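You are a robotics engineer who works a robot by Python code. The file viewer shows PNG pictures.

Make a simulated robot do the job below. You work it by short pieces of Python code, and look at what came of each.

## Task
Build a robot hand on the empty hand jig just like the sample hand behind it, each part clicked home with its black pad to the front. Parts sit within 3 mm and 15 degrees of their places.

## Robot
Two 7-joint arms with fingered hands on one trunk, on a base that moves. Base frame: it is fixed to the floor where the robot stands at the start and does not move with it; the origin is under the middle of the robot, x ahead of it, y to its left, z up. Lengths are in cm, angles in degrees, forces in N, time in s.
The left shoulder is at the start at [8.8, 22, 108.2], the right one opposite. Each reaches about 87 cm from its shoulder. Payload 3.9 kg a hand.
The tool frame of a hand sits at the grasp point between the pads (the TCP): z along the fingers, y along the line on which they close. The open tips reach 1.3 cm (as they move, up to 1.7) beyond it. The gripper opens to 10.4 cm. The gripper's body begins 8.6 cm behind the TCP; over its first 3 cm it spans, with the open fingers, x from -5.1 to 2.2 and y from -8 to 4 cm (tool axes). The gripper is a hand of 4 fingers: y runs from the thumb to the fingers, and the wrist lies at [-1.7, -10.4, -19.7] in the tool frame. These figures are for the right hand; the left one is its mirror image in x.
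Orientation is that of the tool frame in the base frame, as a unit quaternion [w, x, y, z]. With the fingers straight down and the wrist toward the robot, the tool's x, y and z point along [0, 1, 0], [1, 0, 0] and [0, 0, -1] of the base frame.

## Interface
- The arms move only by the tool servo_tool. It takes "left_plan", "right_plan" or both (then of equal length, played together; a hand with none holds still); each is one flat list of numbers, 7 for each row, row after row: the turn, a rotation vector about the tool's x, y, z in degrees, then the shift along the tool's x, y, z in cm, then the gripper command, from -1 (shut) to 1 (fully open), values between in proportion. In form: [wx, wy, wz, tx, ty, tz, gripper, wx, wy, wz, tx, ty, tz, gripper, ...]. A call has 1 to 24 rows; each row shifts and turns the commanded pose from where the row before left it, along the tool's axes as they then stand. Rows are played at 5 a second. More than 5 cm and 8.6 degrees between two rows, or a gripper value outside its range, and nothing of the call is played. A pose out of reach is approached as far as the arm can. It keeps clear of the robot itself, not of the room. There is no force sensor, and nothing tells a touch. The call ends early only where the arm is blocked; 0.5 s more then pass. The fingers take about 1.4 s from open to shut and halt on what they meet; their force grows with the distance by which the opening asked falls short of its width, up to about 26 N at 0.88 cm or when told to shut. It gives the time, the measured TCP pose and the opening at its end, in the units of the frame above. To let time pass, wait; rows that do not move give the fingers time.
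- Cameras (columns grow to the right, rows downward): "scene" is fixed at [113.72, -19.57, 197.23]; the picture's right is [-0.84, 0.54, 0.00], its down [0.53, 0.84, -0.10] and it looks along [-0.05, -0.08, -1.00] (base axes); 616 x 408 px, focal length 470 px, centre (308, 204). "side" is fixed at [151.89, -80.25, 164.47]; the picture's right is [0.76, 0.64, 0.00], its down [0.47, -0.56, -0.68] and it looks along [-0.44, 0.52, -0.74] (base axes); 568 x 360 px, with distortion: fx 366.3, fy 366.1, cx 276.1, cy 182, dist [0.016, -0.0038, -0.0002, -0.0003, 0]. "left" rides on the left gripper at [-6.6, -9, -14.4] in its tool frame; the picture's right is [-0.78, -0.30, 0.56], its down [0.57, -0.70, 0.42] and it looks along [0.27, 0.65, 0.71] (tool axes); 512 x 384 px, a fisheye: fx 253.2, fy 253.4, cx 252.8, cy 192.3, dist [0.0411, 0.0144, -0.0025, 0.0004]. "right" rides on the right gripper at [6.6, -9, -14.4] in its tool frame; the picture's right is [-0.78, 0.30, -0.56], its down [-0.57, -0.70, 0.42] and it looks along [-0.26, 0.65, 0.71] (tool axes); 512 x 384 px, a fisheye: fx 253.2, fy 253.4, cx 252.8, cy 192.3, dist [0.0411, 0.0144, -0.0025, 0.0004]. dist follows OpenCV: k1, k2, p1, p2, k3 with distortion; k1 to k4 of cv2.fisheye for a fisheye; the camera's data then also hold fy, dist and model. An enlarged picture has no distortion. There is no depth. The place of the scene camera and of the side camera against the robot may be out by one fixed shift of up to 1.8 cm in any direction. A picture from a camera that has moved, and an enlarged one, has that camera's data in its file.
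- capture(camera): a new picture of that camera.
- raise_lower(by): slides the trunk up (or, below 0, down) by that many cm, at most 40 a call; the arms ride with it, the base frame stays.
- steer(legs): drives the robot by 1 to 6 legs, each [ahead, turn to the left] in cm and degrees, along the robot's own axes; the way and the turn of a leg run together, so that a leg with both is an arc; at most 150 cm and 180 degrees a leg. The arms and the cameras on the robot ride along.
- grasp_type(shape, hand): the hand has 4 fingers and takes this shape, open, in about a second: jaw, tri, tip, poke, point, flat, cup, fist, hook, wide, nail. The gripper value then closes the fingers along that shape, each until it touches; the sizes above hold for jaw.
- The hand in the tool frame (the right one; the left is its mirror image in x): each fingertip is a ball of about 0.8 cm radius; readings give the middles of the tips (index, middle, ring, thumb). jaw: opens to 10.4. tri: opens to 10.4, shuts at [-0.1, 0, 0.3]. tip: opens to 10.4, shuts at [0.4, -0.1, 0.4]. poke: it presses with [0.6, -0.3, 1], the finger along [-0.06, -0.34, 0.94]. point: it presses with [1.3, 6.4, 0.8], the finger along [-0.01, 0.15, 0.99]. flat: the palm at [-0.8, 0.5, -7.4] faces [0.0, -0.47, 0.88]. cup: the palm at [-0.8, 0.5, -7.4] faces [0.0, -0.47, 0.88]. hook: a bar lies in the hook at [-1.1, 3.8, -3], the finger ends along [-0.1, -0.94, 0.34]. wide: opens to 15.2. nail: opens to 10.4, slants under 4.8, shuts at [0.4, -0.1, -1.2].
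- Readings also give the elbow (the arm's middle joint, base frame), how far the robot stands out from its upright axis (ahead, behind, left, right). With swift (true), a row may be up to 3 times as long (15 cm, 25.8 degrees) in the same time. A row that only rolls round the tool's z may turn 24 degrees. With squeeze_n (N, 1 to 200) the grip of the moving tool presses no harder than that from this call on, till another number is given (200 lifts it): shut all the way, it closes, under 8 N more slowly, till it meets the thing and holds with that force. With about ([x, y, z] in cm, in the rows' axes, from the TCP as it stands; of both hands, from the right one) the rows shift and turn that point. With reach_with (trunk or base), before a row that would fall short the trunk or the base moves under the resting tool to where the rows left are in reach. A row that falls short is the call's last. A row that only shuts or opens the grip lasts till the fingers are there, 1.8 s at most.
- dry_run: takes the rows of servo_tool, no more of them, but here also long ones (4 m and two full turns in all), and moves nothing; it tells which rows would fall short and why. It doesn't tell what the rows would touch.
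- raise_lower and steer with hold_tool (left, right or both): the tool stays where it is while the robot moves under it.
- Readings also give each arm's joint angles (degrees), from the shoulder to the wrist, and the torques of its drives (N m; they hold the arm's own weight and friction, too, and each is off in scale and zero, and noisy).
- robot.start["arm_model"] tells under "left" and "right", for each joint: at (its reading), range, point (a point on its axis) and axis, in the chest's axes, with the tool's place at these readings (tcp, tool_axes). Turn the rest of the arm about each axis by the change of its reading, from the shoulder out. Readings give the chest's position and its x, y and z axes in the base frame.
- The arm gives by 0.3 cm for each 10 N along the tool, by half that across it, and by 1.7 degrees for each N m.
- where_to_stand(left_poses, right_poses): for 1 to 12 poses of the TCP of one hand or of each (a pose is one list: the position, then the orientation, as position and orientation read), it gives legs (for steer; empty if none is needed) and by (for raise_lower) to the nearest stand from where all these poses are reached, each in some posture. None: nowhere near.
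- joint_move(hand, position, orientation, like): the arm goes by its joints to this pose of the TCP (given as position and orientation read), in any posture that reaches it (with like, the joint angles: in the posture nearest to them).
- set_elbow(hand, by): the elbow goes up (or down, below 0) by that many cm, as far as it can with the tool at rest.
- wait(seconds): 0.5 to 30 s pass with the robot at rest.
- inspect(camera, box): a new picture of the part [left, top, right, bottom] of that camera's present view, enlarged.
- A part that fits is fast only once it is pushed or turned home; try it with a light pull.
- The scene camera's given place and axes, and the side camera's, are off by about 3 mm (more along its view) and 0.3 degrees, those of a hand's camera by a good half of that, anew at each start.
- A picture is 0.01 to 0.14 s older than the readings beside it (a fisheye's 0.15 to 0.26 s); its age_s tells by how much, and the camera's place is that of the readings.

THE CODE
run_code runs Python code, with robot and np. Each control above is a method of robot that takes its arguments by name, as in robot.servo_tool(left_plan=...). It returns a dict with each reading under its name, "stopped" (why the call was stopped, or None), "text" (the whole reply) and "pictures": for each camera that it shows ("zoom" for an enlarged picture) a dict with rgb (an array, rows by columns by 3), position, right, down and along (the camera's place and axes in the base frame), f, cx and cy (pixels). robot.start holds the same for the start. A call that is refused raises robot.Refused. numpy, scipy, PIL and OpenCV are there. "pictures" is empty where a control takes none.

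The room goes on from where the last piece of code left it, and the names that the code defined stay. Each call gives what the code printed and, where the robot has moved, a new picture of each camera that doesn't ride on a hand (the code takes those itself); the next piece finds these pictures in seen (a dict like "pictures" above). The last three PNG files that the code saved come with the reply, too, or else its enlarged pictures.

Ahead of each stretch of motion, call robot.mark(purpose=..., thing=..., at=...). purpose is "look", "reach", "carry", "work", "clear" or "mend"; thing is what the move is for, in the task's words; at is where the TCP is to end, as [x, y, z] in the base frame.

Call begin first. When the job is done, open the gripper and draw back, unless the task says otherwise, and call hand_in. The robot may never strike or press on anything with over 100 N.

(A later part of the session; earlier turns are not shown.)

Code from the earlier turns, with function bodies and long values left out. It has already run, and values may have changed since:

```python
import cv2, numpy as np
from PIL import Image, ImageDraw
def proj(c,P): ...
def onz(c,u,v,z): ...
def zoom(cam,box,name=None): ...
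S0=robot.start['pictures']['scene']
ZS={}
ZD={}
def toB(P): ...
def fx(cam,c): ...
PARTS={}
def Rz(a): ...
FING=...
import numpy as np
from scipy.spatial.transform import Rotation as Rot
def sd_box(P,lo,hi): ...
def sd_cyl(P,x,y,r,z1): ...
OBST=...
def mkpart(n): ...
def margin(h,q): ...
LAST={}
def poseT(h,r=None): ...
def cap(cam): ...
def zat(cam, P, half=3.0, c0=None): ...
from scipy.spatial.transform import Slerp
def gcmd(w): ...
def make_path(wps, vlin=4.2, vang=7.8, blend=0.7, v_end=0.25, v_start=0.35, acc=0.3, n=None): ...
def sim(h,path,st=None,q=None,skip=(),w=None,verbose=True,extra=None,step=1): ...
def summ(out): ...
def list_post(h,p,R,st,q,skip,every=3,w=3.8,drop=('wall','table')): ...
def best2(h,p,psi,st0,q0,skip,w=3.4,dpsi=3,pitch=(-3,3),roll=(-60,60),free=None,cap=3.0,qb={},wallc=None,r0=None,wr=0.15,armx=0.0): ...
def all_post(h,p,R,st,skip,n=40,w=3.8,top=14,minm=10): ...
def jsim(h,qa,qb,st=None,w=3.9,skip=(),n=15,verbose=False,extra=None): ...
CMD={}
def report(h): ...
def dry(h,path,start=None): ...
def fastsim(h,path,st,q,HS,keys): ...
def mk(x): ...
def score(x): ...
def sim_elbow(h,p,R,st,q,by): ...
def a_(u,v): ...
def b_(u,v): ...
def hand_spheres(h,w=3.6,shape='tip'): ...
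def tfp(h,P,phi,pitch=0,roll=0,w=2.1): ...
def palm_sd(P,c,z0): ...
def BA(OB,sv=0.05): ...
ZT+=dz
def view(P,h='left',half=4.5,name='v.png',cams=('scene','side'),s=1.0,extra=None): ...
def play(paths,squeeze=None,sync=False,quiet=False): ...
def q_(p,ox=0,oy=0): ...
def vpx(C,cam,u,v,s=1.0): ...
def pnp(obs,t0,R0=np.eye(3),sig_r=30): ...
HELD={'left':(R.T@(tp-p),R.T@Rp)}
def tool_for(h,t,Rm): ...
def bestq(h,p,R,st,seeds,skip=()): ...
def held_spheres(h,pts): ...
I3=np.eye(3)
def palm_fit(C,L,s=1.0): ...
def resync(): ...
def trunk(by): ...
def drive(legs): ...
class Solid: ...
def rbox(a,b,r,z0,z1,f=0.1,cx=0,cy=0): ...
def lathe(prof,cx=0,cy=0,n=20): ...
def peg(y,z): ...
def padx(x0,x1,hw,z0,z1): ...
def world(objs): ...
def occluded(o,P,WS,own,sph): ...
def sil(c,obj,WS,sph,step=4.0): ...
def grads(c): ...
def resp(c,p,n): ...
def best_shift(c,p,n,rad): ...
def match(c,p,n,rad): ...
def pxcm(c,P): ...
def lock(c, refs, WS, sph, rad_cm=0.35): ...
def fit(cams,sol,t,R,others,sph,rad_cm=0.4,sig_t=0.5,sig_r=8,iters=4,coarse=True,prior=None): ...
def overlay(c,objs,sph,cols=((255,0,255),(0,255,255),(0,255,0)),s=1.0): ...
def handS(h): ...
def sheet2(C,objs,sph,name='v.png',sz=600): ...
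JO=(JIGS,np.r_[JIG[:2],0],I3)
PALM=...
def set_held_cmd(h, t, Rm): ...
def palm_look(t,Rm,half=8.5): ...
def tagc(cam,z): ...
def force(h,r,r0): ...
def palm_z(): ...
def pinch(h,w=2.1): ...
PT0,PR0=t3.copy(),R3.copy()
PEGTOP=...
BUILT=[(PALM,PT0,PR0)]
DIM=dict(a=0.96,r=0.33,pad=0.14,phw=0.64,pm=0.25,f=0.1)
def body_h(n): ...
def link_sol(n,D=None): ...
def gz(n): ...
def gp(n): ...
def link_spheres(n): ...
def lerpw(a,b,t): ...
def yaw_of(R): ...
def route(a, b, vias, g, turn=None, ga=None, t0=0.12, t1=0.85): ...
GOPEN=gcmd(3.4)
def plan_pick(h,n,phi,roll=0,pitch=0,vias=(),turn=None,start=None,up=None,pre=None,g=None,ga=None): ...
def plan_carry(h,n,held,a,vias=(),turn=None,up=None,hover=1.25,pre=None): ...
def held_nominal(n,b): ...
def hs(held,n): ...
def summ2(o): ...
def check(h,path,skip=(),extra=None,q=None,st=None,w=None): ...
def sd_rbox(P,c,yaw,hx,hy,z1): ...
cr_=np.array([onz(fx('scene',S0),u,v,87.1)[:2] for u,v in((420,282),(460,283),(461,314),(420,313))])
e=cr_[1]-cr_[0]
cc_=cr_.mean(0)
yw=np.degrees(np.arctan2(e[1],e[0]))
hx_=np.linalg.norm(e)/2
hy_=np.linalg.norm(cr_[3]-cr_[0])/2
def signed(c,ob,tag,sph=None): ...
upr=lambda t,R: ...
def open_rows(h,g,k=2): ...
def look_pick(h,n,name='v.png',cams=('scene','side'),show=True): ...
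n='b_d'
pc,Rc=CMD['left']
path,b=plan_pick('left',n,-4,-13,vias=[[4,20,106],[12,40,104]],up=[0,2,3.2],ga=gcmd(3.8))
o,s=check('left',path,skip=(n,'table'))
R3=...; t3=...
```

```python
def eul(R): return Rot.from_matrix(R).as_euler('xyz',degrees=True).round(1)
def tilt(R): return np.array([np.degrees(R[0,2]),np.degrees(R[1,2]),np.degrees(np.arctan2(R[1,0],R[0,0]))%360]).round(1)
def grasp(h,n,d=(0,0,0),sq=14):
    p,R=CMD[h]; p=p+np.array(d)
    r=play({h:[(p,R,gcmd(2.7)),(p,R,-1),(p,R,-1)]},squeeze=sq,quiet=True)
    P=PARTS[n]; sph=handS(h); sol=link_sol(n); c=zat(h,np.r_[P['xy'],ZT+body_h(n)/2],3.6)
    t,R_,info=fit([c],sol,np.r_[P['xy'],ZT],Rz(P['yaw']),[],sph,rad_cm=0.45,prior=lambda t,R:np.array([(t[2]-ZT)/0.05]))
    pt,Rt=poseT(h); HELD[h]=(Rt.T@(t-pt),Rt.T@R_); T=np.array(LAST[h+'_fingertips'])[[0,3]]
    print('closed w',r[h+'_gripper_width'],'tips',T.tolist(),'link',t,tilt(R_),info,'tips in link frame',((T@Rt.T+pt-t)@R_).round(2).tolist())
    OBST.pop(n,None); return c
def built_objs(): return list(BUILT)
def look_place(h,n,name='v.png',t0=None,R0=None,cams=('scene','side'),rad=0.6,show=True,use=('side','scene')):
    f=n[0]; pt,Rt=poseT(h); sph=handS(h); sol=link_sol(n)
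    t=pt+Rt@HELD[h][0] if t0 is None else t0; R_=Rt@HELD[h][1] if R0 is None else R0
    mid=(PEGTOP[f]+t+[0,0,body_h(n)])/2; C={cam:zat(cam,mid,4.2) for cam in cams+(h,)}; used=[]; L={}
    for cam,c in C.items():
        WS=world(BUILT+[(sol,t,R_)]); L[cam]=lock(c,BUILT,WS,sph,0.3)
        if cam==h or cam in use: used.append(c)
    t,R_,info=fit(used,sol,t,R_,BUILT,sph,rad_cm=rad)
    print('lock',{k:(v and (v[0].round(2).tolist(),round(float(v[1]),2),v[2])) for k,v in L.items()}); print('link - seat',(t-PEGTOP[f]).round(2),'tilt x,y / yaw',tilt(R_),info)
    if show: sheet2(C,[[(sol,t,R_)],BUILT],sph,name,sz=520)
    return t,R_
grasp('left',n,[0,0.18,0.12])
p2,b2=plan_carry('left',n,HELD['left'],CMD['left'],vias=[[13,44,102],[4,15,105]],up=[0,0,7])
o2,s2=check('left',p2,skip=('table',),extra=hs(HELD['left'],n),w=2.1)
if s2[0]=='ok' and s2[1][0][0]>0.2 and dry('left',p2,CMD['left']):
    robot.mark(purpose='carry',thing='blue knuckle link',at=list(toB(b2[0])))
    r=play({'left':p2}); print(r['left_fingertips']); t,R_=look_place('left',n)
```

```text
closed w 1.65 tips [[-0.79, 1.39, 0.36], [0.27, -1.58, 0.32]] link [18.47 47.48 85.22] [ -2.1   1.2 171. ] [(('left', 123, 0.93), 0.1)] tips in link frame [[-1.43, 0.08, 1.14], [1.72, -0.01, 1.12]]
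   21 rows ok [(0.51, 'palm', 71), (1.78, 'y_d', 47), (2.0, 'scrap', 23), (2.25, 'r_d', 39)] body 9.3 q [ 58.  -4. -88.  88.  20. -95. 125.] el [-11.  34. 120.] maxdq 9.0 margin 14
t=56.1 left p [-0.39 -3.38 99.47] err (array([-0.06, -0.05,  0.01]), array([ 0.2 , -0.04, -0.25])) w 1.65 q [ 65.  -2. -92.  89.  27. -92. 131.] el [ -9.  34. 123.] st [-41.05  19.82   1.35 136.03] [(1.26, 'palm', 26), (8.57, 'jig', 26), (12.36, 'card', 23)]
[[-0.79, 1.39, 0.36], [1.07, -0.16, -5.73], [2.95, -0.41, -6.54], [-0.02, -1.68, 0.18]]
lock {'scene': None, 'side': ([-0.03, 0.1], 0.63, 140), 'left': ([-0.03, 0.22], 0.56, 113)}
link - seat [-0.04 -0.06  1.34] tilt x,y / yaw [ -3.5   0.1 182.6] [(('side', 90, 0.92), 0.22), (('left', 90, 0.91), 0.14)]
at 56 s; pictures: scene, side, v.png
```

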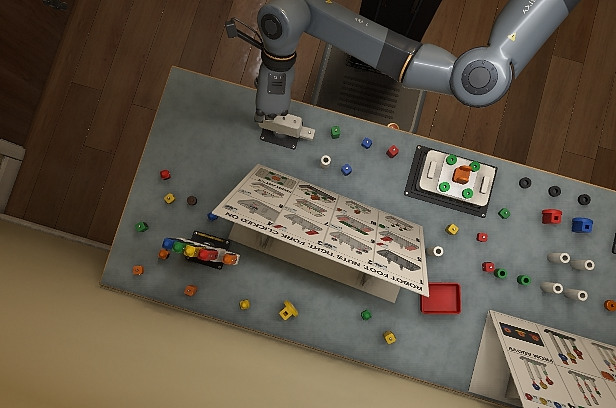

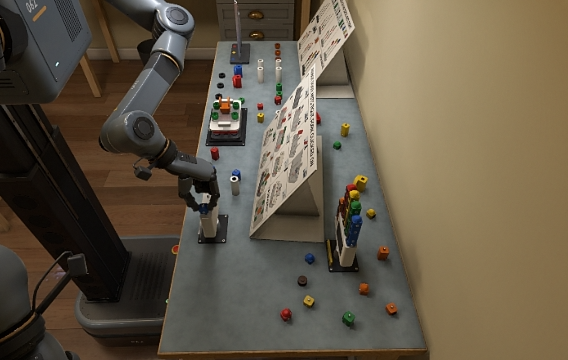

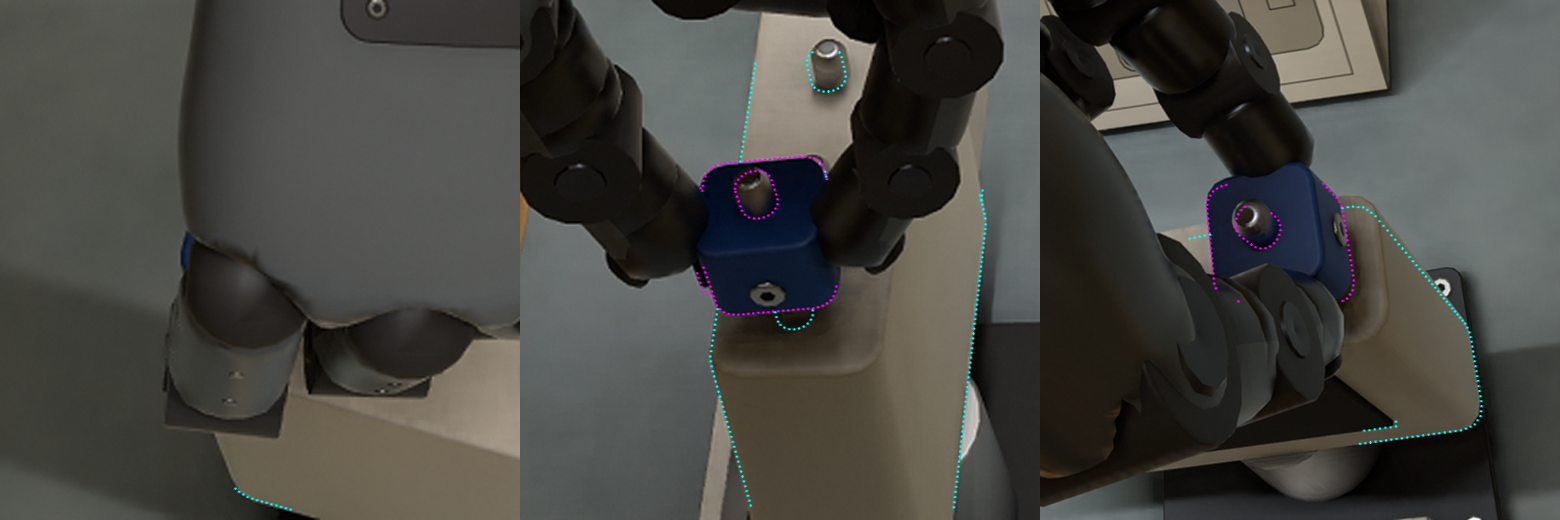

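```python
R180=Rz(180)
def down(h,n,zs,dxy=(0,0)):
    f=n[0]; return play({h:[(*tool_for(h,PEGTOP[f]+[dxy[0],dxy[1],z],R180),-1) for z in zs]},quiet=True)
set_held_cmd('left',t,R_); r_free=LAST
robot.mark(purpose='work',thing='blue knuckle link',at=list(toB(tool_for('left',PEGTOP['b'],R180)[0])))
r=down('left',n,(1.1,0.85,0.6,0.4,0.25)); report('left'); print(force('left',r,r_free),r['left_fingertips'])
t,R_=look_place('left',n,t0=PEGTOP['b']+[0,0,.25],R0=R180,rad=0.4)
```

```text
t=57.4 left p [-0.14 -3.17 98.28] err (array([ 0.05,  0.1 , -0.1 ]), array([-0.22, -0.28,  0.18])) w 1.65 q [ 64.  -1. -91.  88.  29. -89. 127.] el [ -9.  35. 122.] st [-41.04  19.85   1.35 136.02] [(0.36, 'palm', 26), (7.42, 'jig', 26), (11.47, 'card', 23)]
[ 0.2 -0.7  0.4] [[-0.79, 1.39, 0.36], [1.07, -0.16, -5.73], [2.95, -0.41, -6.54], [-0.02, -1.68, 0.18]]
lock {'scene': None, 'side': ([-0.02, 0.19], 0.61, 119), 'left': ([0.09, 0.07], 0.56, 116)}
link - seat [ 0.14 -0.02  0.45] tilt x,y / yaw [ -0.7  -0.5 182.1] [(('side', 86, 0.92), 0.11), (('left', 98, 0.79), 0.13)]
at 57 s; pictures: scene, side, v.png
```

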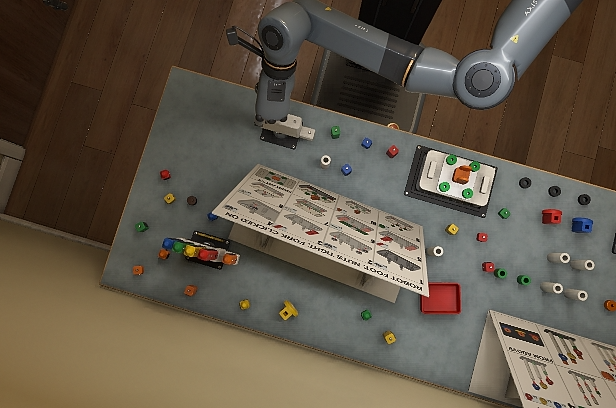

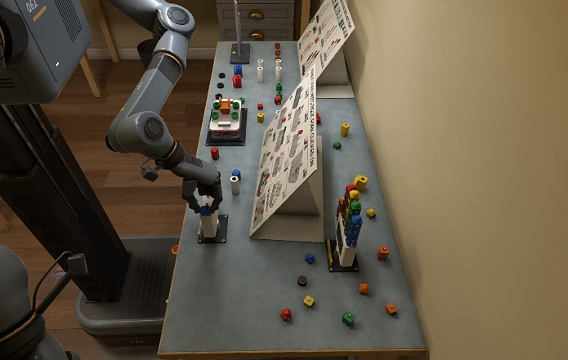

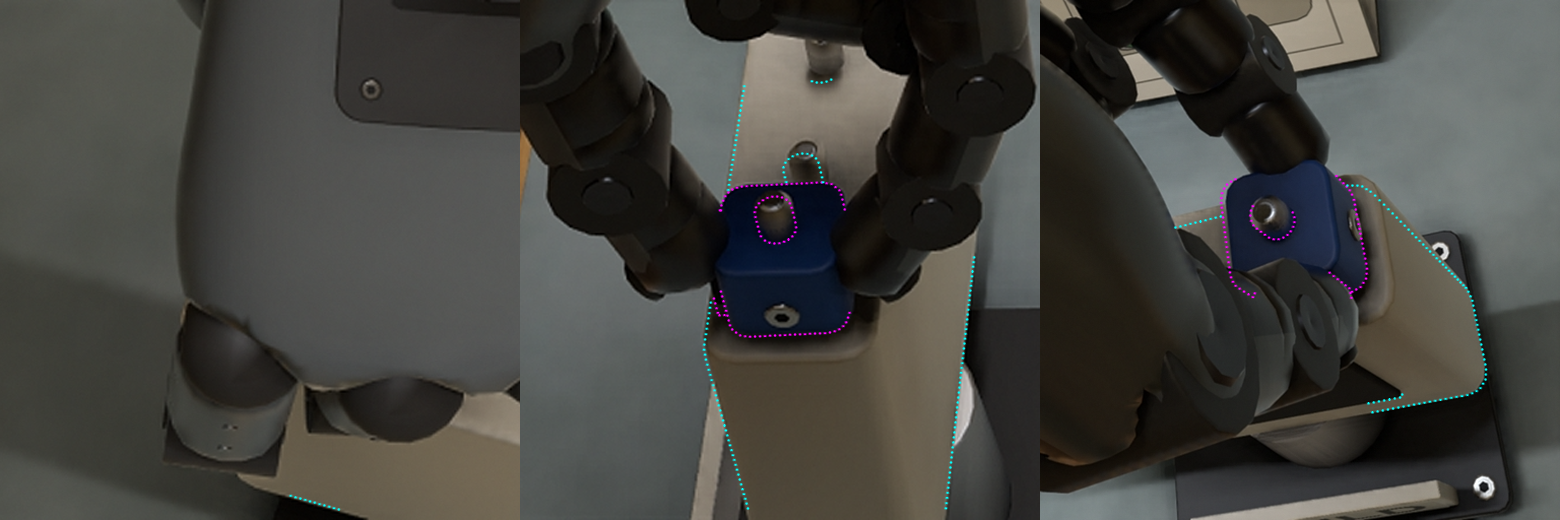

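```python
def meas(h,n,t,R_,rad=0.35,lockhand=False,name=None,cams=('side',)):
    sph=handS(h); sol=link_sol(n); C={cam:zat(cam,t+[0,0,body_h(n)/2-0.3],4.0) for cam in cams+(h,)}
    out={}
    # each camera alone, with the height held at the guess
    for cam,c in C.items():
        tt,RR,info=fit([c],sol,t,R_,BUILT,sph,rad_cm=rad,prior=lambda a,b:np.array([(a[2]-t[2])/0.005])); out[cam]=(tt,RR)
        print('  ',cam,(tt-PEGTOP[n[0]]).round(2),tilt(RR),info)
    tt,RR,info=fit(list(C.values()),sol,t,R_,BUILT,sph,rad_cm=rad); print('   both',(tt-PEGTOP[n[0]]).round(2),tilt(RR),info)
    if name: sheet2(C,[[(sol,tt,RR)],BUILT],sph,name,sz=520)
    return tt,RR,C
meas('left',n,PEGTOP['b']+[0,0,.15],R180)
r=down('left',n,(0.05,-0.15,-0.35,-0.55)); report('left'); print(force('left',r,r_free),r['left_fingertips'])
meas('left',n,PEGTOP['b'],R180)
r=down('left',n,(-0.1,0.25,0.4)); report('left'); print(force('left',r,r_free),r['left_fingertips'])
t,R_,C=meas('left',n,PEGTOP['b'],R180,name='v.png')
cw=zat('left',[0,0,93.5],8); sphw=handS('left')
Image.fromarray(overlay(cw,[[(link_sol(n),t,R_)],BUILT+[JO]],sphw,s=1.7)).save('w.png')
```

```text
side [ 0.08 -0.08  0.15] [ -2.    5.9 180.1] [(('side', 93, 0.98), 0.06)]
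   left [ 0.15 -0.03  0.15] [ -1.1  -0.3 181.2] [(('left', 106, 0.96), 0.16)]
   both [ 0.1  -0.07  0.24] [ -0.7   0.1 181.3] [(('side', 94, 0.96), 0.11), (('left', 107, 0.94), 0.19)]
t=58.5 left p [-0.18 -3.27 97.85] err (array([0.01, 0.  , 0.27]), array([-0.41, -0.43, -0.02])) w 1.71 q [ 64.  -1. -91.  88.  29. -88. 127.] el [ -9.  34. 122.] st [-41.07  19.66   1.34 136.17] [(0.2, 'palm', 26), (7.31, 'jig', 26), (11.35, 'card', 23)]
[ 0.6  0.4 -9.1] [[-0.79, 1.39, 0.36], [1.07, -0.16, -5.73], [2.95, -0.41, -6.54], [-0.02, -1.68, 0.18]]
   side [ 0.05 -0.12 -0.  ] [ -0.7   6.1 181.1] [(('side', 92, 0.92), 0.08)]
   left [ 0.02 -0.03 -0.  ] [  1.4   0.2 179.7] [(('left', 100, 0.92), 0.11)]
   both [ 0.03 -0.05 -0.01] [  0.7   1.  181. ] [(('side', 92, 0.93), 0.12), (('left', 102, 0.91), 0.16)]
t=59.4 left p [-0.17 -3.13 98.47] err (array([ 0.02,  0.14, -0.06]), array([ 0.07, -0.11,  0.04])) w 1.64 q [ 64.  -1. -90.  89.  29. -89. 127.] el [ -9.  35. 123.] st [-41.09  19.84   1.35 136.13] [(0.54, 'palm', 26), (7.61, 'jig', 26), (11.63, 'card', 23)]
[0.  0.8 1.7] [[-0.79, 1.39, 0.36], [1.07, -0.16, -5.73], [2.95, -0.41, -6.54], [0.08, -1.54, 0.22]]
   side [-0.01  0.23  0.  ] [ -0.8   4.4 179.1] [(('side', 91, 0.93), 0.12)]
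   left [0.28 0.11 0.  ] [ -0.4   1.9 178.2] [(('left', 106, 0.93), 0.11)]
   both [ 0.07 -0.02  0.38] [  0.6   1.3 179.1] [(('side', 91, 0.95), 0.16), (('left', 107, 0.94), 0.14)]
at 59 s; pictures: scene, side, v.png, w.png
```

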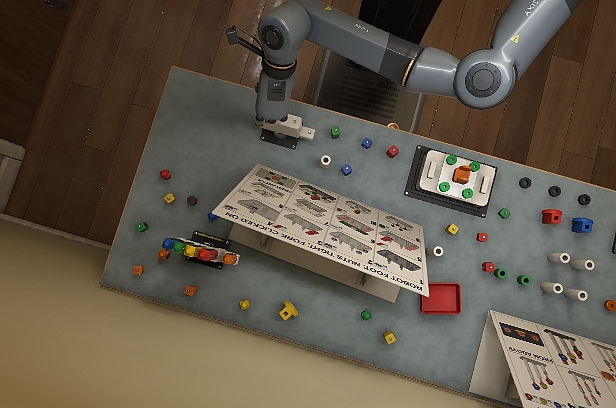

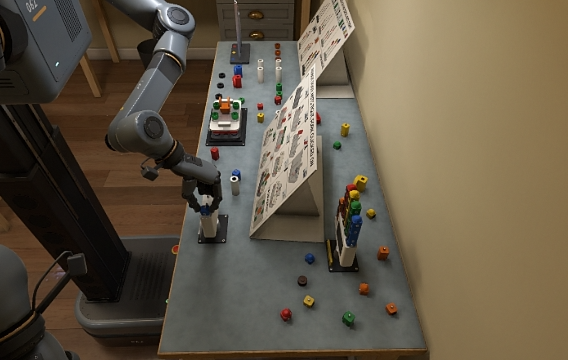

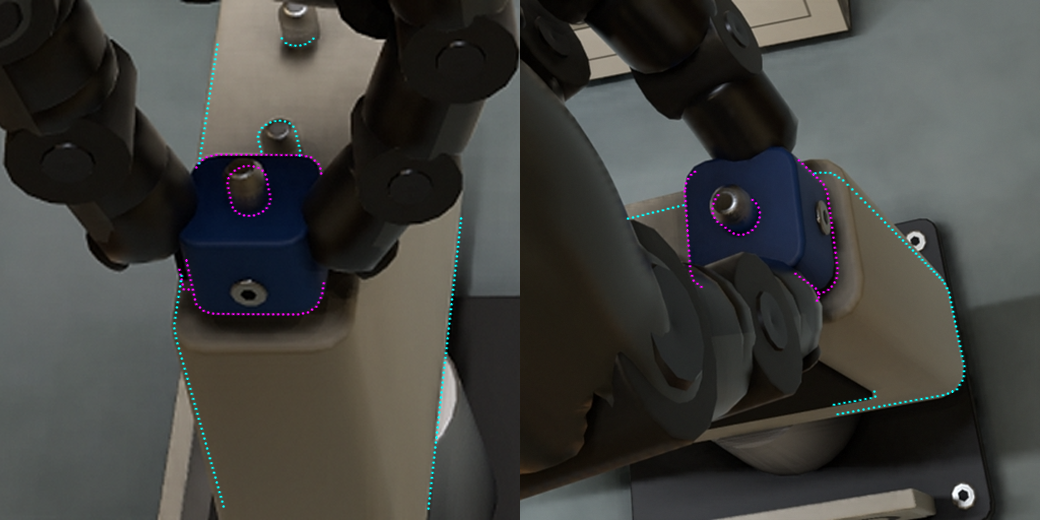

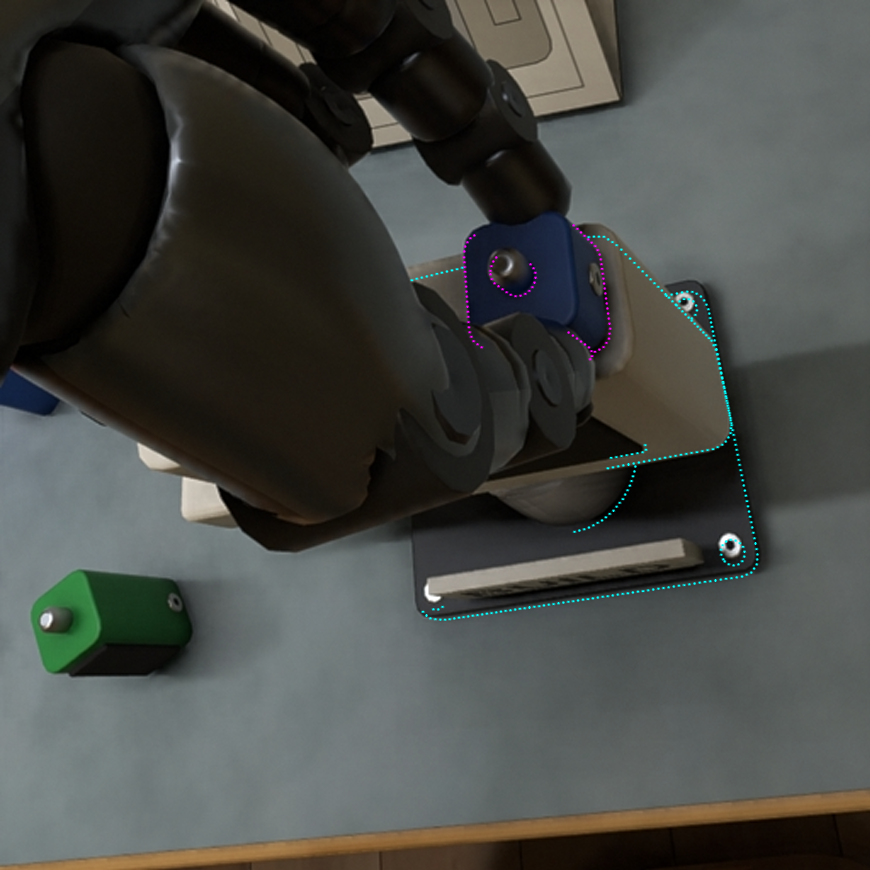

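```python
robot.mark(purpose='work',thing='blue knuckle link',at=list(toB(tool_for('left',PEGTOP['b'],R180)[0])))
r=down('left',n,(0.1,-0.2,-0.5,-0.75,-1.0,-1.0)); report('left'); print(force('left',r,r_free),r['left_fingertips'])
t,R_,C=meas('left',n,PEGTOP['b'],R180,name='v.png')
```

```text
t=60.7 left p [-0.24 -3.25 97.93] err (array([-0.05,  0.02,  0.8 ]), array([-0.35, -0.51,  0.09])) w 1.68 q [ 63.  -2. -91.  88.  28. -88. 127.] el [ -9.  35. 122.] st [-41.1   19.91   1.35 136.06] [(0.05, 'palm', 26), (7.14, 'jig', 26), (11.35, 'card', 23)]
[ -1.2   0.9 -15.4] [[-0.74, 1.5, 0.34], [1.07, -0.16, -5.73], [2.95, -0.41, -6.54], [0.08, -1.54, 0.22]]
   side [ 0.05 -0.12  0.  ] [ -1.1   5.9 178.9] [(('side', 90, 0.93), 0.1)]
   left [ 0.06 -0.08 -0.  ] [  1.1   0.5 178.1] [(('left', 108, 0.95), 0.09)]
   both [ 0.05 -0.1   0.07] [  0.2   0.5 178.5] [(('side', 89, 0.92), 0.1), (('left', 107, 0.95), 0.12)]
at 61 s; pictures: scene, side, v.png
```

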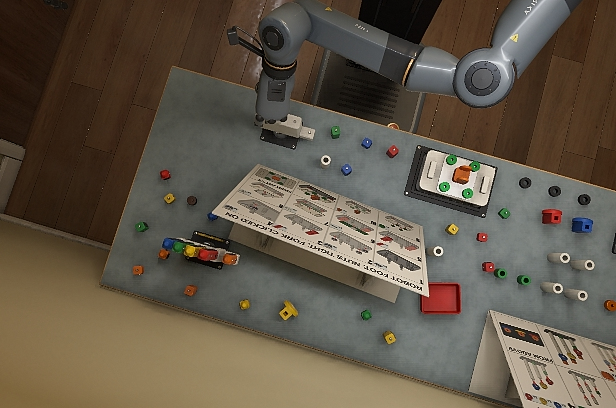

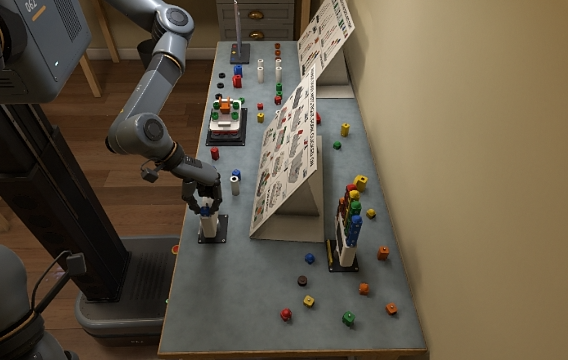

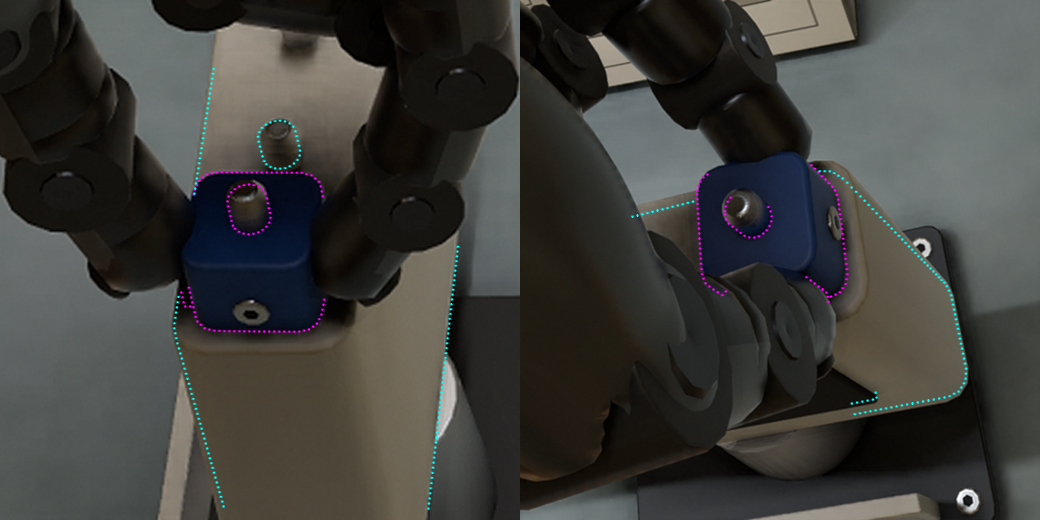

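```python
r=down('left',n,(-0.4,0.1,0.4)); report('left'); print(force('left',r,r_free),r['left_fingertips'])
t,R_,C=meas('left',n,PEGTOP['b'],R180,name='v.png')
```

```text
t=61.8 left p [-0.1  -3.13 98.28] err (array([ 0.09,  0.15, -0.25]), array([ 0.17, -0.03,  0.17])) w 1.67 q [ 64.  -1. -91.  89.  30. -89. 127.] el [ -8.  34. 123.] st [-40.89  19.78   1.35 136.08] [(0.62, 'palm', 26), (7.67, 'jig', 26), (11.49, 'card', 23)]
[ 0.5 -0.1  0.9] [[-0.74, 1.5, 0.34], [1.07, -0.16, -5.73], [2.95, -0.41, -6.54], [-0.01, -1.46, 0.13]]
   side [-0.03  0.14  0.  ] [ -1.9   6.7 179.3] [(('side', 88, 0.98), 0.11)]
   left [0.13 0.07 0.  ] [  0.9   1.3 179.6] [(('left', 105, 0.94), 0.12)]
   both [ 0.02 -0.    0.29] [  0.4  -0.2 179.9] [(('side', 90, 0.94), 0.1), (('left', 107, 0.96), 0.12)]
at 62 s; pictures: scene, side, v.png
```

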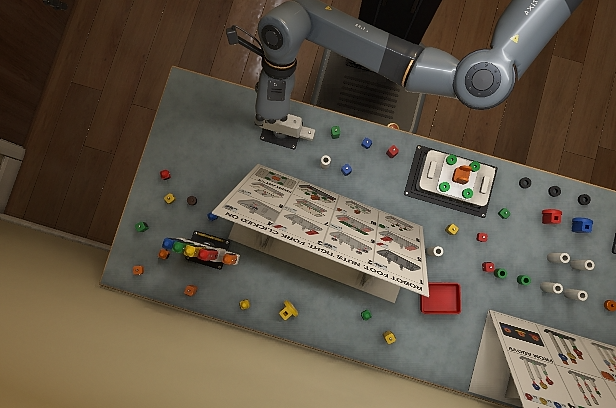

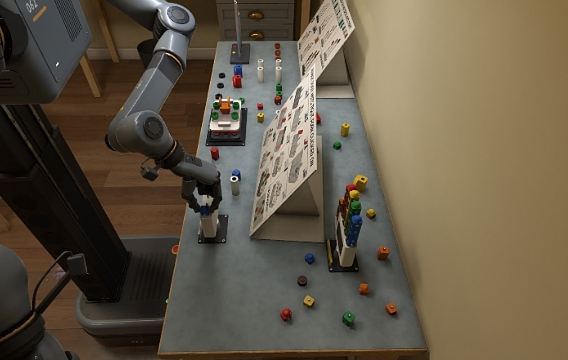

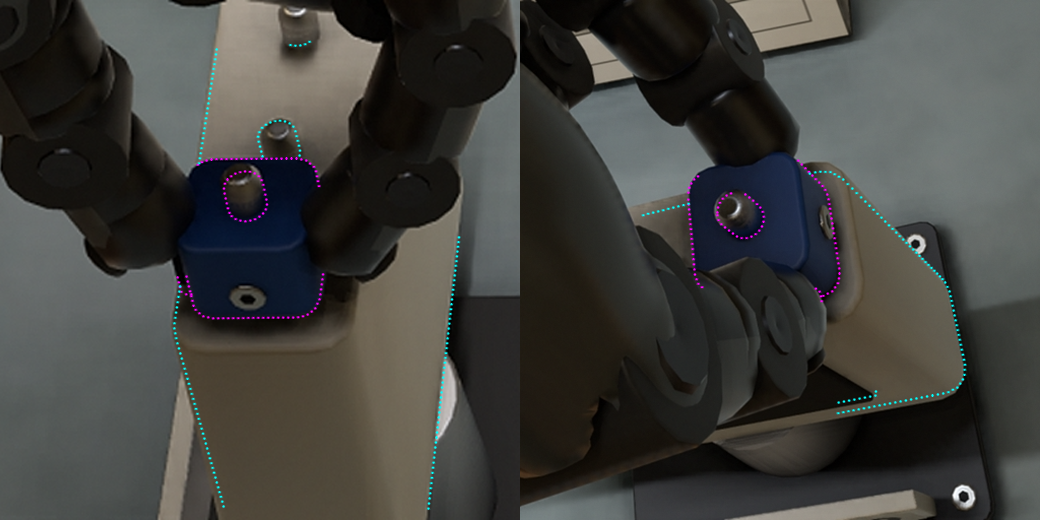

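```python
def track_setup(P,half=1.6):
    c0=cap('side'); u,v=proj(c0,P)[0]; hp=10; return [round(u-16),round(v-hp),round(u+16),round(v+hp)]
def shot(box):
    z=zoom('side',box); c=fx('side',z); c['cam']='side'; return c
def patch_shift(c0,c1,P,hw=40):
    u,v=np.round(proj(c0,P)[0]).astype(int); a=cv2.cvtColor(c0['rgb'],cv2.COLOR_RGB2GRAY).astype(np.float32); b=cv2.cvtColor(c1['rgb'],cv2.COLOR_RGB2GRAY).astype(np.float32)
    T=a[v-hw:v+hw,u-hw:u+hw]; m=cv2.matchTemplate(b,T,cv2.TM_CCOEFF_NORMED); _,sc,_,(x,y)=cv2.minMaxLoc(m)
    def sub(l,c,r): return 0.5*(l-r)/(l-2*c+r)
    dx=x+sub(*m[y,x-1:x+2])-(u-hw); dy=y+sub(*m[y-1:y+2,x])-(v-hw); k=pxcm(c0,P)
    return round(float(dx/k),3),round(float(-dy/k/abs(c0['down'][2])),3),round(sc,2)
RV=PEGTOP['b']+[0,-0.98,0.75]; box=track_setup(PEGTOP['b']+[0,0,0.8]); ref=shot(box); print(pxcm(ref,RV))
shots=[ref]
for zs in ((0.1,-0.1),(-0.35,),(-0.7,),(-1.1,),(-1.5,)):
    r=play({'left':[(*tool_for('left',PEGTOP['b']+[0.03,-0.08,z],R180),-1) for z in zs]},squeeze=24,quiet=True); c=shot(box); shots.append(c)
    print(zs[-1],'tcp',poseT('left')[0],force('left',r,r_free),r['left_fingertips'][0],r['left_fingertips'][3],'link moved (x,z)',patch_shift(ref,c,RV,30))
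Image.fromarray(np.vstack([np.hstack([s['rgb'] for s in shots[:3]]),np.hstack([s['rgb'] for s in shots[3:]])])).save('v.png')
```

```text
68.11906202463305
-0.1 tcp [-0.2  -3.39 98.19] [ 1.3 -0.9 -4.7] [-0.74, 1.5, 0.34] [0.08, -1.4, 0.21] link moved (x,z) (0.038, -0.328, 0.65)
-0.35 tcp [-0.21 -3.39 98.17] [ 1.6  0.2 -8.9] [-0.74, 1.5, 0.34] [0.08, -1.4, 0.21] link moved (x,z) (0.04, -0.331, 0.64)
-0.7 tcp [-0.23 -3.4  98.14] [ -0.4  -0.6 -13.6] [-0.74, 1.5, 0.34] [0.08, -1.4, 0.21] link moved (x,z) (0.038, -0.336, 0.63)
-1.1 tcp [-0.29 -3.46 98.1 ] [  1.1  -0.5 -19.2] [-0.74, 1.5, 0.34] [0.23, -1.39, 0.2] link moved (x,z) (0.036, -0.344, 0.64)
-1.5 tcp [-0.38 -3.41 97.98] [  1.1  -1.8 -28.4] [-0.74, 1.5, 0.34] [0.23, -1.39, 0.2] link moved (x,z) (0.035, -0.345, 0.64)
at 65 s; pictures: scene, side, v.png
```

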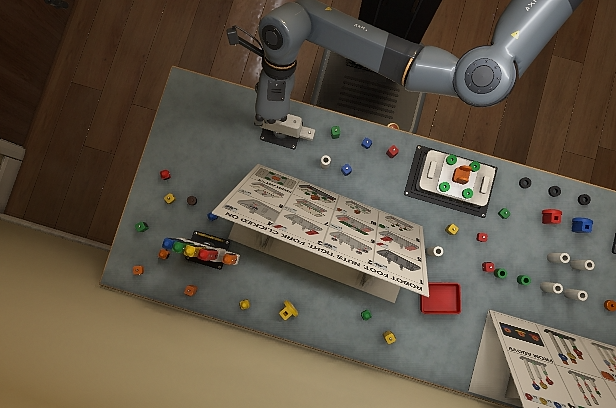

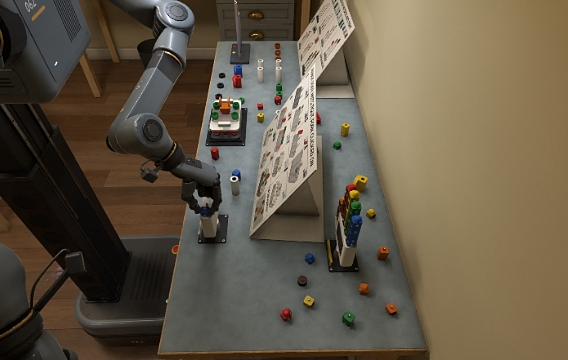

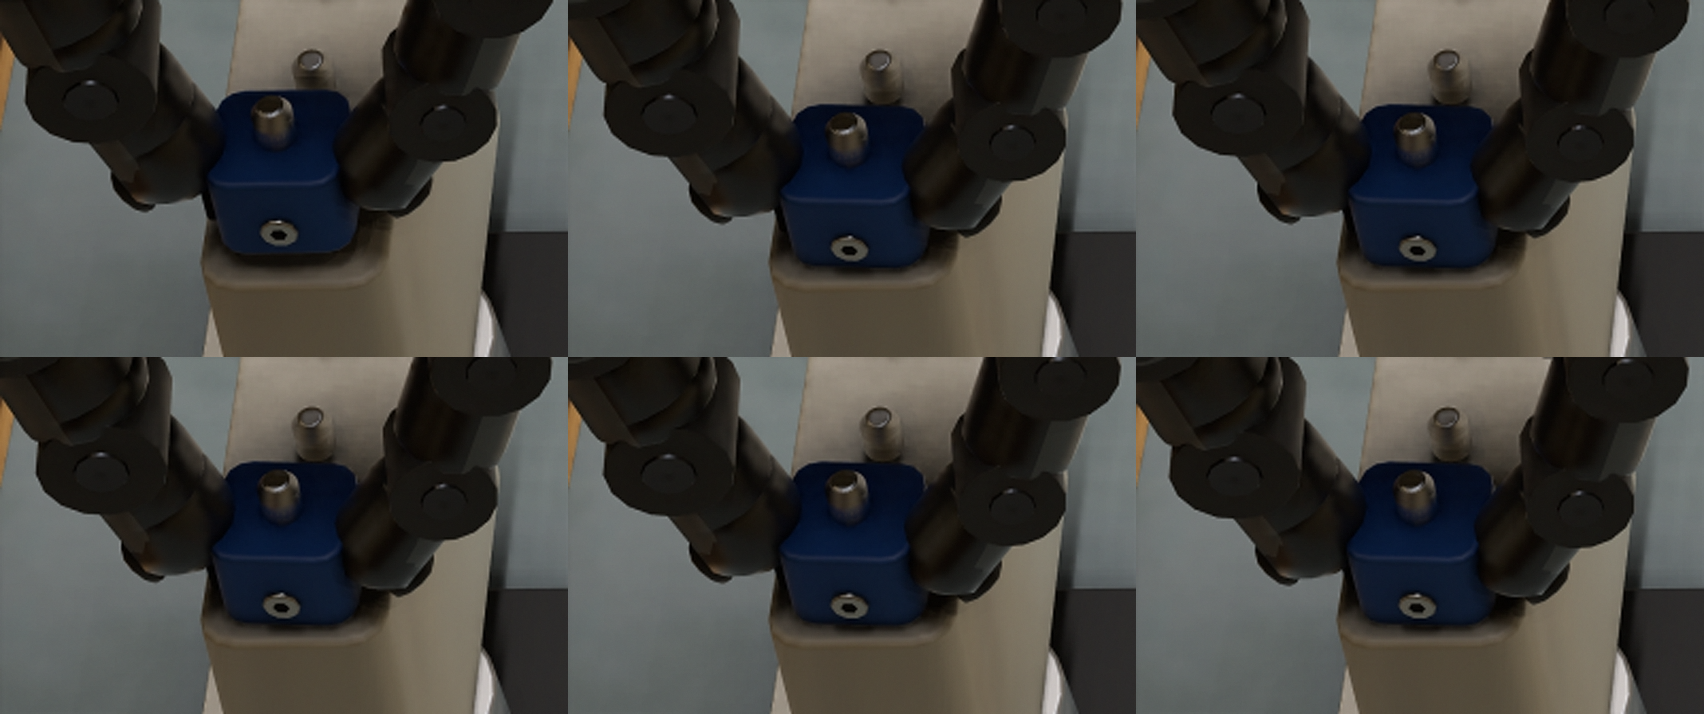

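```python
ref=shots[-1]; RV=PEGTOP['b']+[0,-0.98,0.45]; shots=[]
for zs in ((-0.7,-0.1),(0.12,),(0.24,),(0.36,)):
    r=play({'left':[(*tool_for('left',PEGTOP['b']+[0.03,-0.08,z],R180),-1) for z in zs]},squeeze=14,quiet=True); c=shot(box); shots.append(c)
    ps=patch_shift(ref,c,RV,26)
    print(zs[-1],'tcp',poseT('left')[0],force('left',r,r_free),r['left_fingertips'][0],r['left_fingertips'][3],'link moved (x,z)',ps)
    if abs(ps[1])>0.08: break
Image.fromarray(np.hstack([s['rgb'][:,100:470] for s in shots])).save('v.png')
```

```text
-0.1 tcp [-0.23 -3.35 98.06] [-0.   0.2 -4.1] [-0.78, 1.43, 0.42] [0.26, -1.51, 0.19] link moved (x,z) (0.001, 0.013, 0.97)
0.12 tcp [-0.2  -3.34 98.1 ] [0.8 0.  0.2] [-0.78, 1.43, 0.42] [0.26, -1.51, 0.19] link moved (x,z) (0.004, 0.011, 0.96)
0.24 tcp [-0.24 -3.26 98.26] [0.8 0.6 5.3] [-0.78, 1.43, 0.42] [0.26, -1.51, 0.19] link moved (x,z) (0.003, 0.015, 0.97)
0.36 tcp [-0.23 -3.28 98.29] [ 1.7 -1.   6. ] [-0.78, 1.43, 0.42] [0.26, -1.51, 0.19] link moved (x,z) (0.004, 0.015, 0.97)
at 67 s; pictures: scene, side, v.png
```

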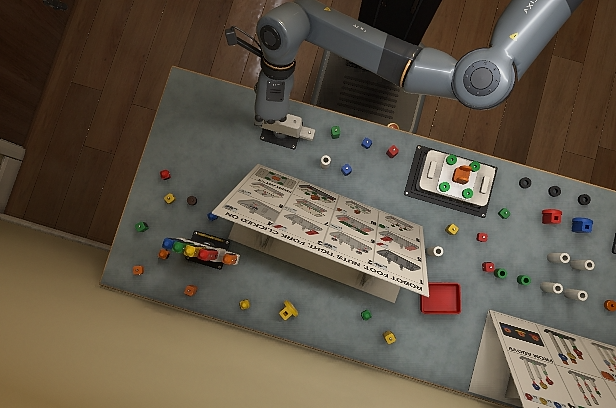

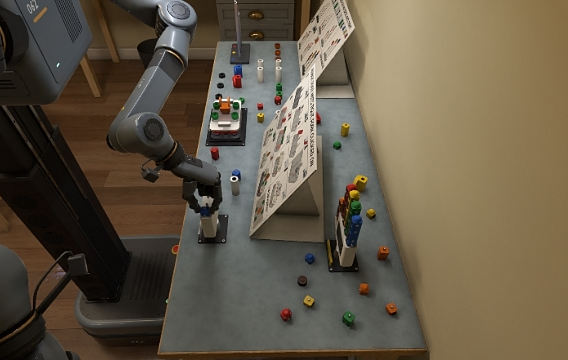

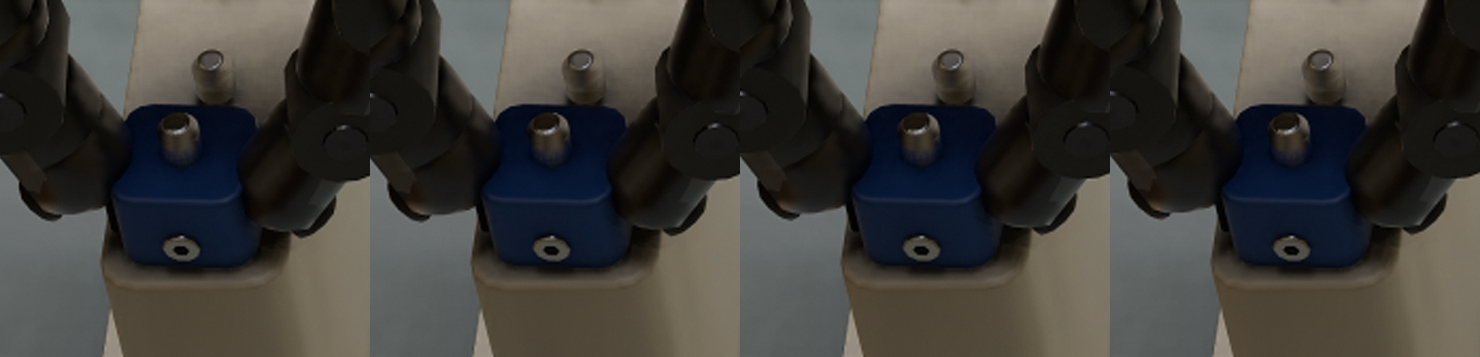

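```python
PT0=np.array([-0.17,0.11,88.8]); PR0=I3.copy(); BUILT[0]=(PALM,PT0,PR0)
OBST['palm']=lambda P:palm_sd(P,PT0[:2],PT0[2])
PEGTOP={f:PT0+[0,y,z] for f,y,z in(('b',-3.75,7.99),('g',-1.25,7.99),('y',1.25,7.99),('r',3.75,7.99),('o',7.12,2.15))}
DONE=[]
def commit(n):
    f=n[0]; t=PEGTOP[f].copy(); h=body_h(n); top=t[2]+PARTS[n]['top']-ZT
    BUILT.append((link_sol(n),t,R180)); DONE.append(n)
    OBST['B'+f]=(lambda t,h,top:lambda P:np.minimum(sd_box(P,[t[0]-1.1,t[1]-.98,88],[t[0]+.98,t[1]+.98,t[2]+h]),np.maximum(sd_cyl(P,t[0],t[1],.75 if PARTS[n]['tip'] else .3,top),88-P[:,2])))(t,h,top)
    PEGTOP[f]=t+[0,0,h]
commit('b_d')
def gz(n):
    h=body_h(n); return 0.92 if h<1.8 else max(1.15,h-1.45)
def try_cycle(h,n,phi,roll,vias1,vias2,turn1=None,turn2=None,pitch=0,up1=None,up2=None,pre=None,q=None,st=None,start=None):
    print(n,'phi',phi,'roll',roll)
    path,b=plan_pick(h,n,phi,roll,pitch,vias=vias1,turn=turn1,up=up1,pre=pre,start=start)
    o,s=check(h,path,skip=(n,'table'),q=q,st=st)
    hd=held_nominal(n,b); p2,_=plan_carry(h,n,hd,b,vias=vias2,turn=turn2,up=up2)
    o2,s2=check(h,p2,skip=(n,'table'),extra=hs(hd,n),q=o[-1][1],w=2.1,st=st); return path,b
for roll in (0,12):
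  for phi in (-119,-124):
    try_cycle('left','g_d',phi,roll,[[2,20,106],[5,48,104]],[[4,48,104],[2,20,106]],pre=[0,1.5,9],up2=[0,1.5,9])
```

```text
g_d phi -119 roll 0
   23 rows ok [(0.19, 'footplate', 23), (0.93, 'Bb', 26), (1.15, 'foot', 28), (1.81, 'palm', 26)] body 10.4 q [  57.   64.  -95.   68.  143.  -62. -120.] el [-15.  64. 131.] maxdq 35.0 margin 8
   22 rows ok [(0.49, 'palm', 71), (0.52, 'Bb', 71), (1.25, 'footplate', 25), (1.4, 'foot', 28)] body 8.9 q [ 67.  -3. -93.  89.  29. -99. 121.] el [ -8.  33. 123.] maxdq 46.0 margin 6
g_d phi -124 roll 0
   23 rows ok [(0.3, 'footplate', 23), (0.94, 'Bb', 26), (1.09, 'foot', 28), (1.84, 'palm', 26)] body 10.4 q [  57.   62.  -94.   66.  141.  -65. -123.] el [-14.  64. 130.] maxdq 35.0 margin 8
   22 rows ok [(0.49, 'palm', 71), (0.52, 'Bb', 71), (1.35, 'foot', 28), (1.35, 'footplate', 25)] body 8.9 q [ 67.  -1. -93.  91.  28. -96. 118.] el [ -8.  34. 123.] maxdq 40.0 margin 6
g_d phi -119 roll 12
   23 rows ok [(0.28, 'footplate', 23), (0.93, 'Bb', 26), (1.63, 'foot', 20), (1.63, 'signals', 44)] body 10.4 q [  57.   68.  -98.   71.  155.  -56. -136.] el [-16.  66. 132.] maxdq 44.0 margin 7
   22 rows ok [(0.49, 'palm', 71), (0.52, 'Bb', 71), (1.29, 'footplate', 25), (1.86, 'signals', 44)] body 8.6 q [  62.  -13.  -89.   76.   24. -108.  108.] el [-12.  29. 121.] maxdq 67.0 margin 3
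g_d phi -124 roll 12
   24 rows ok [(0.41, 'footplate', 23), (0.93, 'Bb', 26), (1.66, 'signals', 44), (1.75, 'foot', 30)] body 10.4 q [  57.   67.  -97.   69.  153.  -60. -139.] el [-16.  65. 131.] maxdq 41.0 margin 7
   22 rows ok [(0.49, 'palm', 71), (0.52, 'Bb', 71), (1.4, 'footplate', 25), (1.89, 'signals', 44)] body 8.6 q [  62.  -11.  -90.   79.   23. -105.  105.] el [-11.  30. 121.] maxdq 54.0 margin 4
at 67 s; pictures: none, as the robot has not moved
```

```python
path,b=plan_pick('left','g_d',-122,6,vias=[[2,20,106],[5,48,104]],pre=[0,1.5,9])
o=sim('left',path,skip=('g_d','table'),step=2)
```

```text
0 ok [-0.2 -3.3 99.6] [ 69.  -0. -91.  91.  34. -89. 129.] el [ -8.  34. 124.] [(0.94, 'Bb', 26), (1.84, 'palm', 26), (8.77, 'jig', 26)] body 10.4
2 ok [  0.1  -0.5 102.4] [ 70.   7. -89. 101.  34. -89. 124.] el [ -6.  38. 126.] [(3.49, 'Bb', 26), (4.35, 'palm', 26), (11.25, 'jig', 26)] body 10.8
4 ok [  0.8   7.1 103.8] [ 71.  26. -91. 118.  32. -81. 111.] el [ -5.  47. 128.] [(6.03, 'palm', 26), (9.35, 'Bb', 26), (12.33, 'tube1', 26)] body 12.6
6 ok [  1.5  14.9 105.1] [ 71.  46. -93. 130.  31. -67.  94.] el [ -8.  56. 132.] [(10.68, 'palm', 26), (12.34, 'tube1', 26), (14.59, 'card', 23)] body 14.5
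8 ok [  2.3  22.7 105.8] [ 72.  65. -96. 136.  33. -48.  73.] el [-13.  63. 136.] [(14.72, 'tube1', 26), (14.93, 'card', 37), (15.22, 'cardrib', 37)] body 16.3
10 ok [  3.1  30.5 105.2] [  77.   80. -104.  136.   46.  -29.   43.] el [-18.  67. 140.] [(9.73, 'fork', 50), (11.15, 'foot', 50), (14.41, 'card', 37)] body 18.4
12 ok [  4.   38.4 104.7] [  94.   87. -118.  131.   96.  -19.  -18.] el [-20.  67. 145.] [(5.91, 'fork', 50), (10.24, 'foot', 26), (14.13, 'card', 37)] body 23.1
14 ok [  4.8  46.2 104. ] [  83.   91. -104.  117.  133.  -37.  -71.] el [-22.  68. 144.] [(5.34, 'fork', 26), (9.6, 'foot', 26), (14.87, 'card', 37)] body 27.6
16 ok [ 4.9 52.7 99.9] [  73.   86. -100.  100.  144.  -52. -102.] el [-21.  68. 141.] [(5.07, 'fork', 23), (5.53, 'foot', 26), (11.96, 'signals', 50)] body 27.8
18 ok [ 4.8 57.4 94.2] [  65.   77.  -97.   81.  147.  -63. -123.] el [-18.  67. 137.] [(3.54, 'foot', 23), (4.71, 'signals', 50), (6.75, 'footplate', 26)] body 27.7
20 ok [ 4.8 56.7 88.6] [  59.   69.  -96.   73.  147.  -61. -128.] el [-16.  65. 133.] [(1.6, 'footplate', 26), (1.88, 'foot', 29), (2.32, 'signals', 46)] body 27.0
22 ok [ 4.8 56.3 86.4] [  57.   65.  -96.   69.  147.  -61. -129.] el [-15.  65. 131.] [(0.31, 'footplate', 23), (1.48, 'foot', 28), (1.94, 'signals', 44)] body 26.6
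at 67 s; pictures: none, as the robot has not moved
```

```python
OBST['footplate']=lambda P:np.minimum(sd_box(P,[-6.1,32.4,84],[7,52.9,85.85]),sd_box(P,[-4.9,33.4,84],[5.9,51.9,87.3]))
NAME={'b':'blue','g':'green','y':'yellow','r':'red','o':'orange thumb'}
def label(n):
    k=FING[n[0]][0].index(n); L=['knuckle link','long link','middle link','fingertip'] if n[0]!='o' else ['knuckle link','long link','tip']
    return NAME[n[0]]+' '+L[k]
def go_pick(h,n,path,b,release=None,minc=0.3,skip=(),cams=('scene','side')):
    o,s=check(h,path,skip=(n,'table')+skip)
    if not(s[0]=='ok' and s[1][0][0]>minc and dry(h,path,CMD[h])): print('NOT MOVED'); return None
    if release:
        robot.mark(purpose='clear',thing=label(release),at=list(toB(CMD[h][0]+[0,0,3.5])))
        play({h:open_rows(h,GOPEN)},quiet=True)
    robot.mark(purpose='reach',thing=label(n),at=list(toB(b[0])))
    play({h:path}); return look_pick(h,n,cams=cams)
n='g_d'; path,b=plan_pick('left',n,-121,6,vias=[[2,20,106],[5,48,104]],pre=[0,1.5,9])
res_=go_pick('left',n,path,b,release='b_d')
def verify(n,name=None):
    k=DONE.index(n)+1; sol,t,R_=BUILT[k]; C={cam:zat(cam,t+[0,0,body_h(n)/2],4) for cam in('scene','side')}
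    sph=np.vstack([handS('left'),handS('right')])
    t2,R2,info=fit(list(C.values()),sol,t,R_,BUILT[:k]+BUILT[k+1:],sph,rad_cm=0.25); print('verify',n,(t2-t).round(2),tilt(R2),info)
    if name: sheet2(C,[[(sol,t2,R2)]],sph,name,sz=420)
    return t2,R2
verify('b_d','w.png')
```

```text
23 rows ok [(0.59, 'footplate', 25), (0.94, 'Bb', 26), (1.48, 'foot', 28), (1.83, 'palm', 26)] body 10.4 q [  57.   66.  -96.   69.  148.  -60. -129.] el [-15.  65. 131.] maxdq 36.0 margin 7
t=73.4 left p [ 4.82 56.23 86.34] err (array([ 0.  , -0.1 , -0.11]), array([ 0.11,  0.06, -0.36])) w 3.48 q [  54.   66.  -90.   70.  143.  -61. -126.] el [-16.  65. 130.] st [-40.83  19.68   1.35 135.72] [(0.01, 'table', 50), (0.45, 'footplate', 26), (0.52, 'g_d', 26)]
hand cam: link off map [0.03 0.19] yaw 58.2/60.9 [(('left', 193, 0.9), 0.17)] tips in link frame [[-2.81, -0.1, 0.88], [2.4, 0.09, 1.04]]
verify b_d [ 0.03 -0.04  0.07] [ -1.7   1.5 179.1] [(('scene', 152, 0.97), 0.14), (('side', 142, 0.96), 0.14)]
at 73 s; pictures: scene, side, v.png, w.png
```

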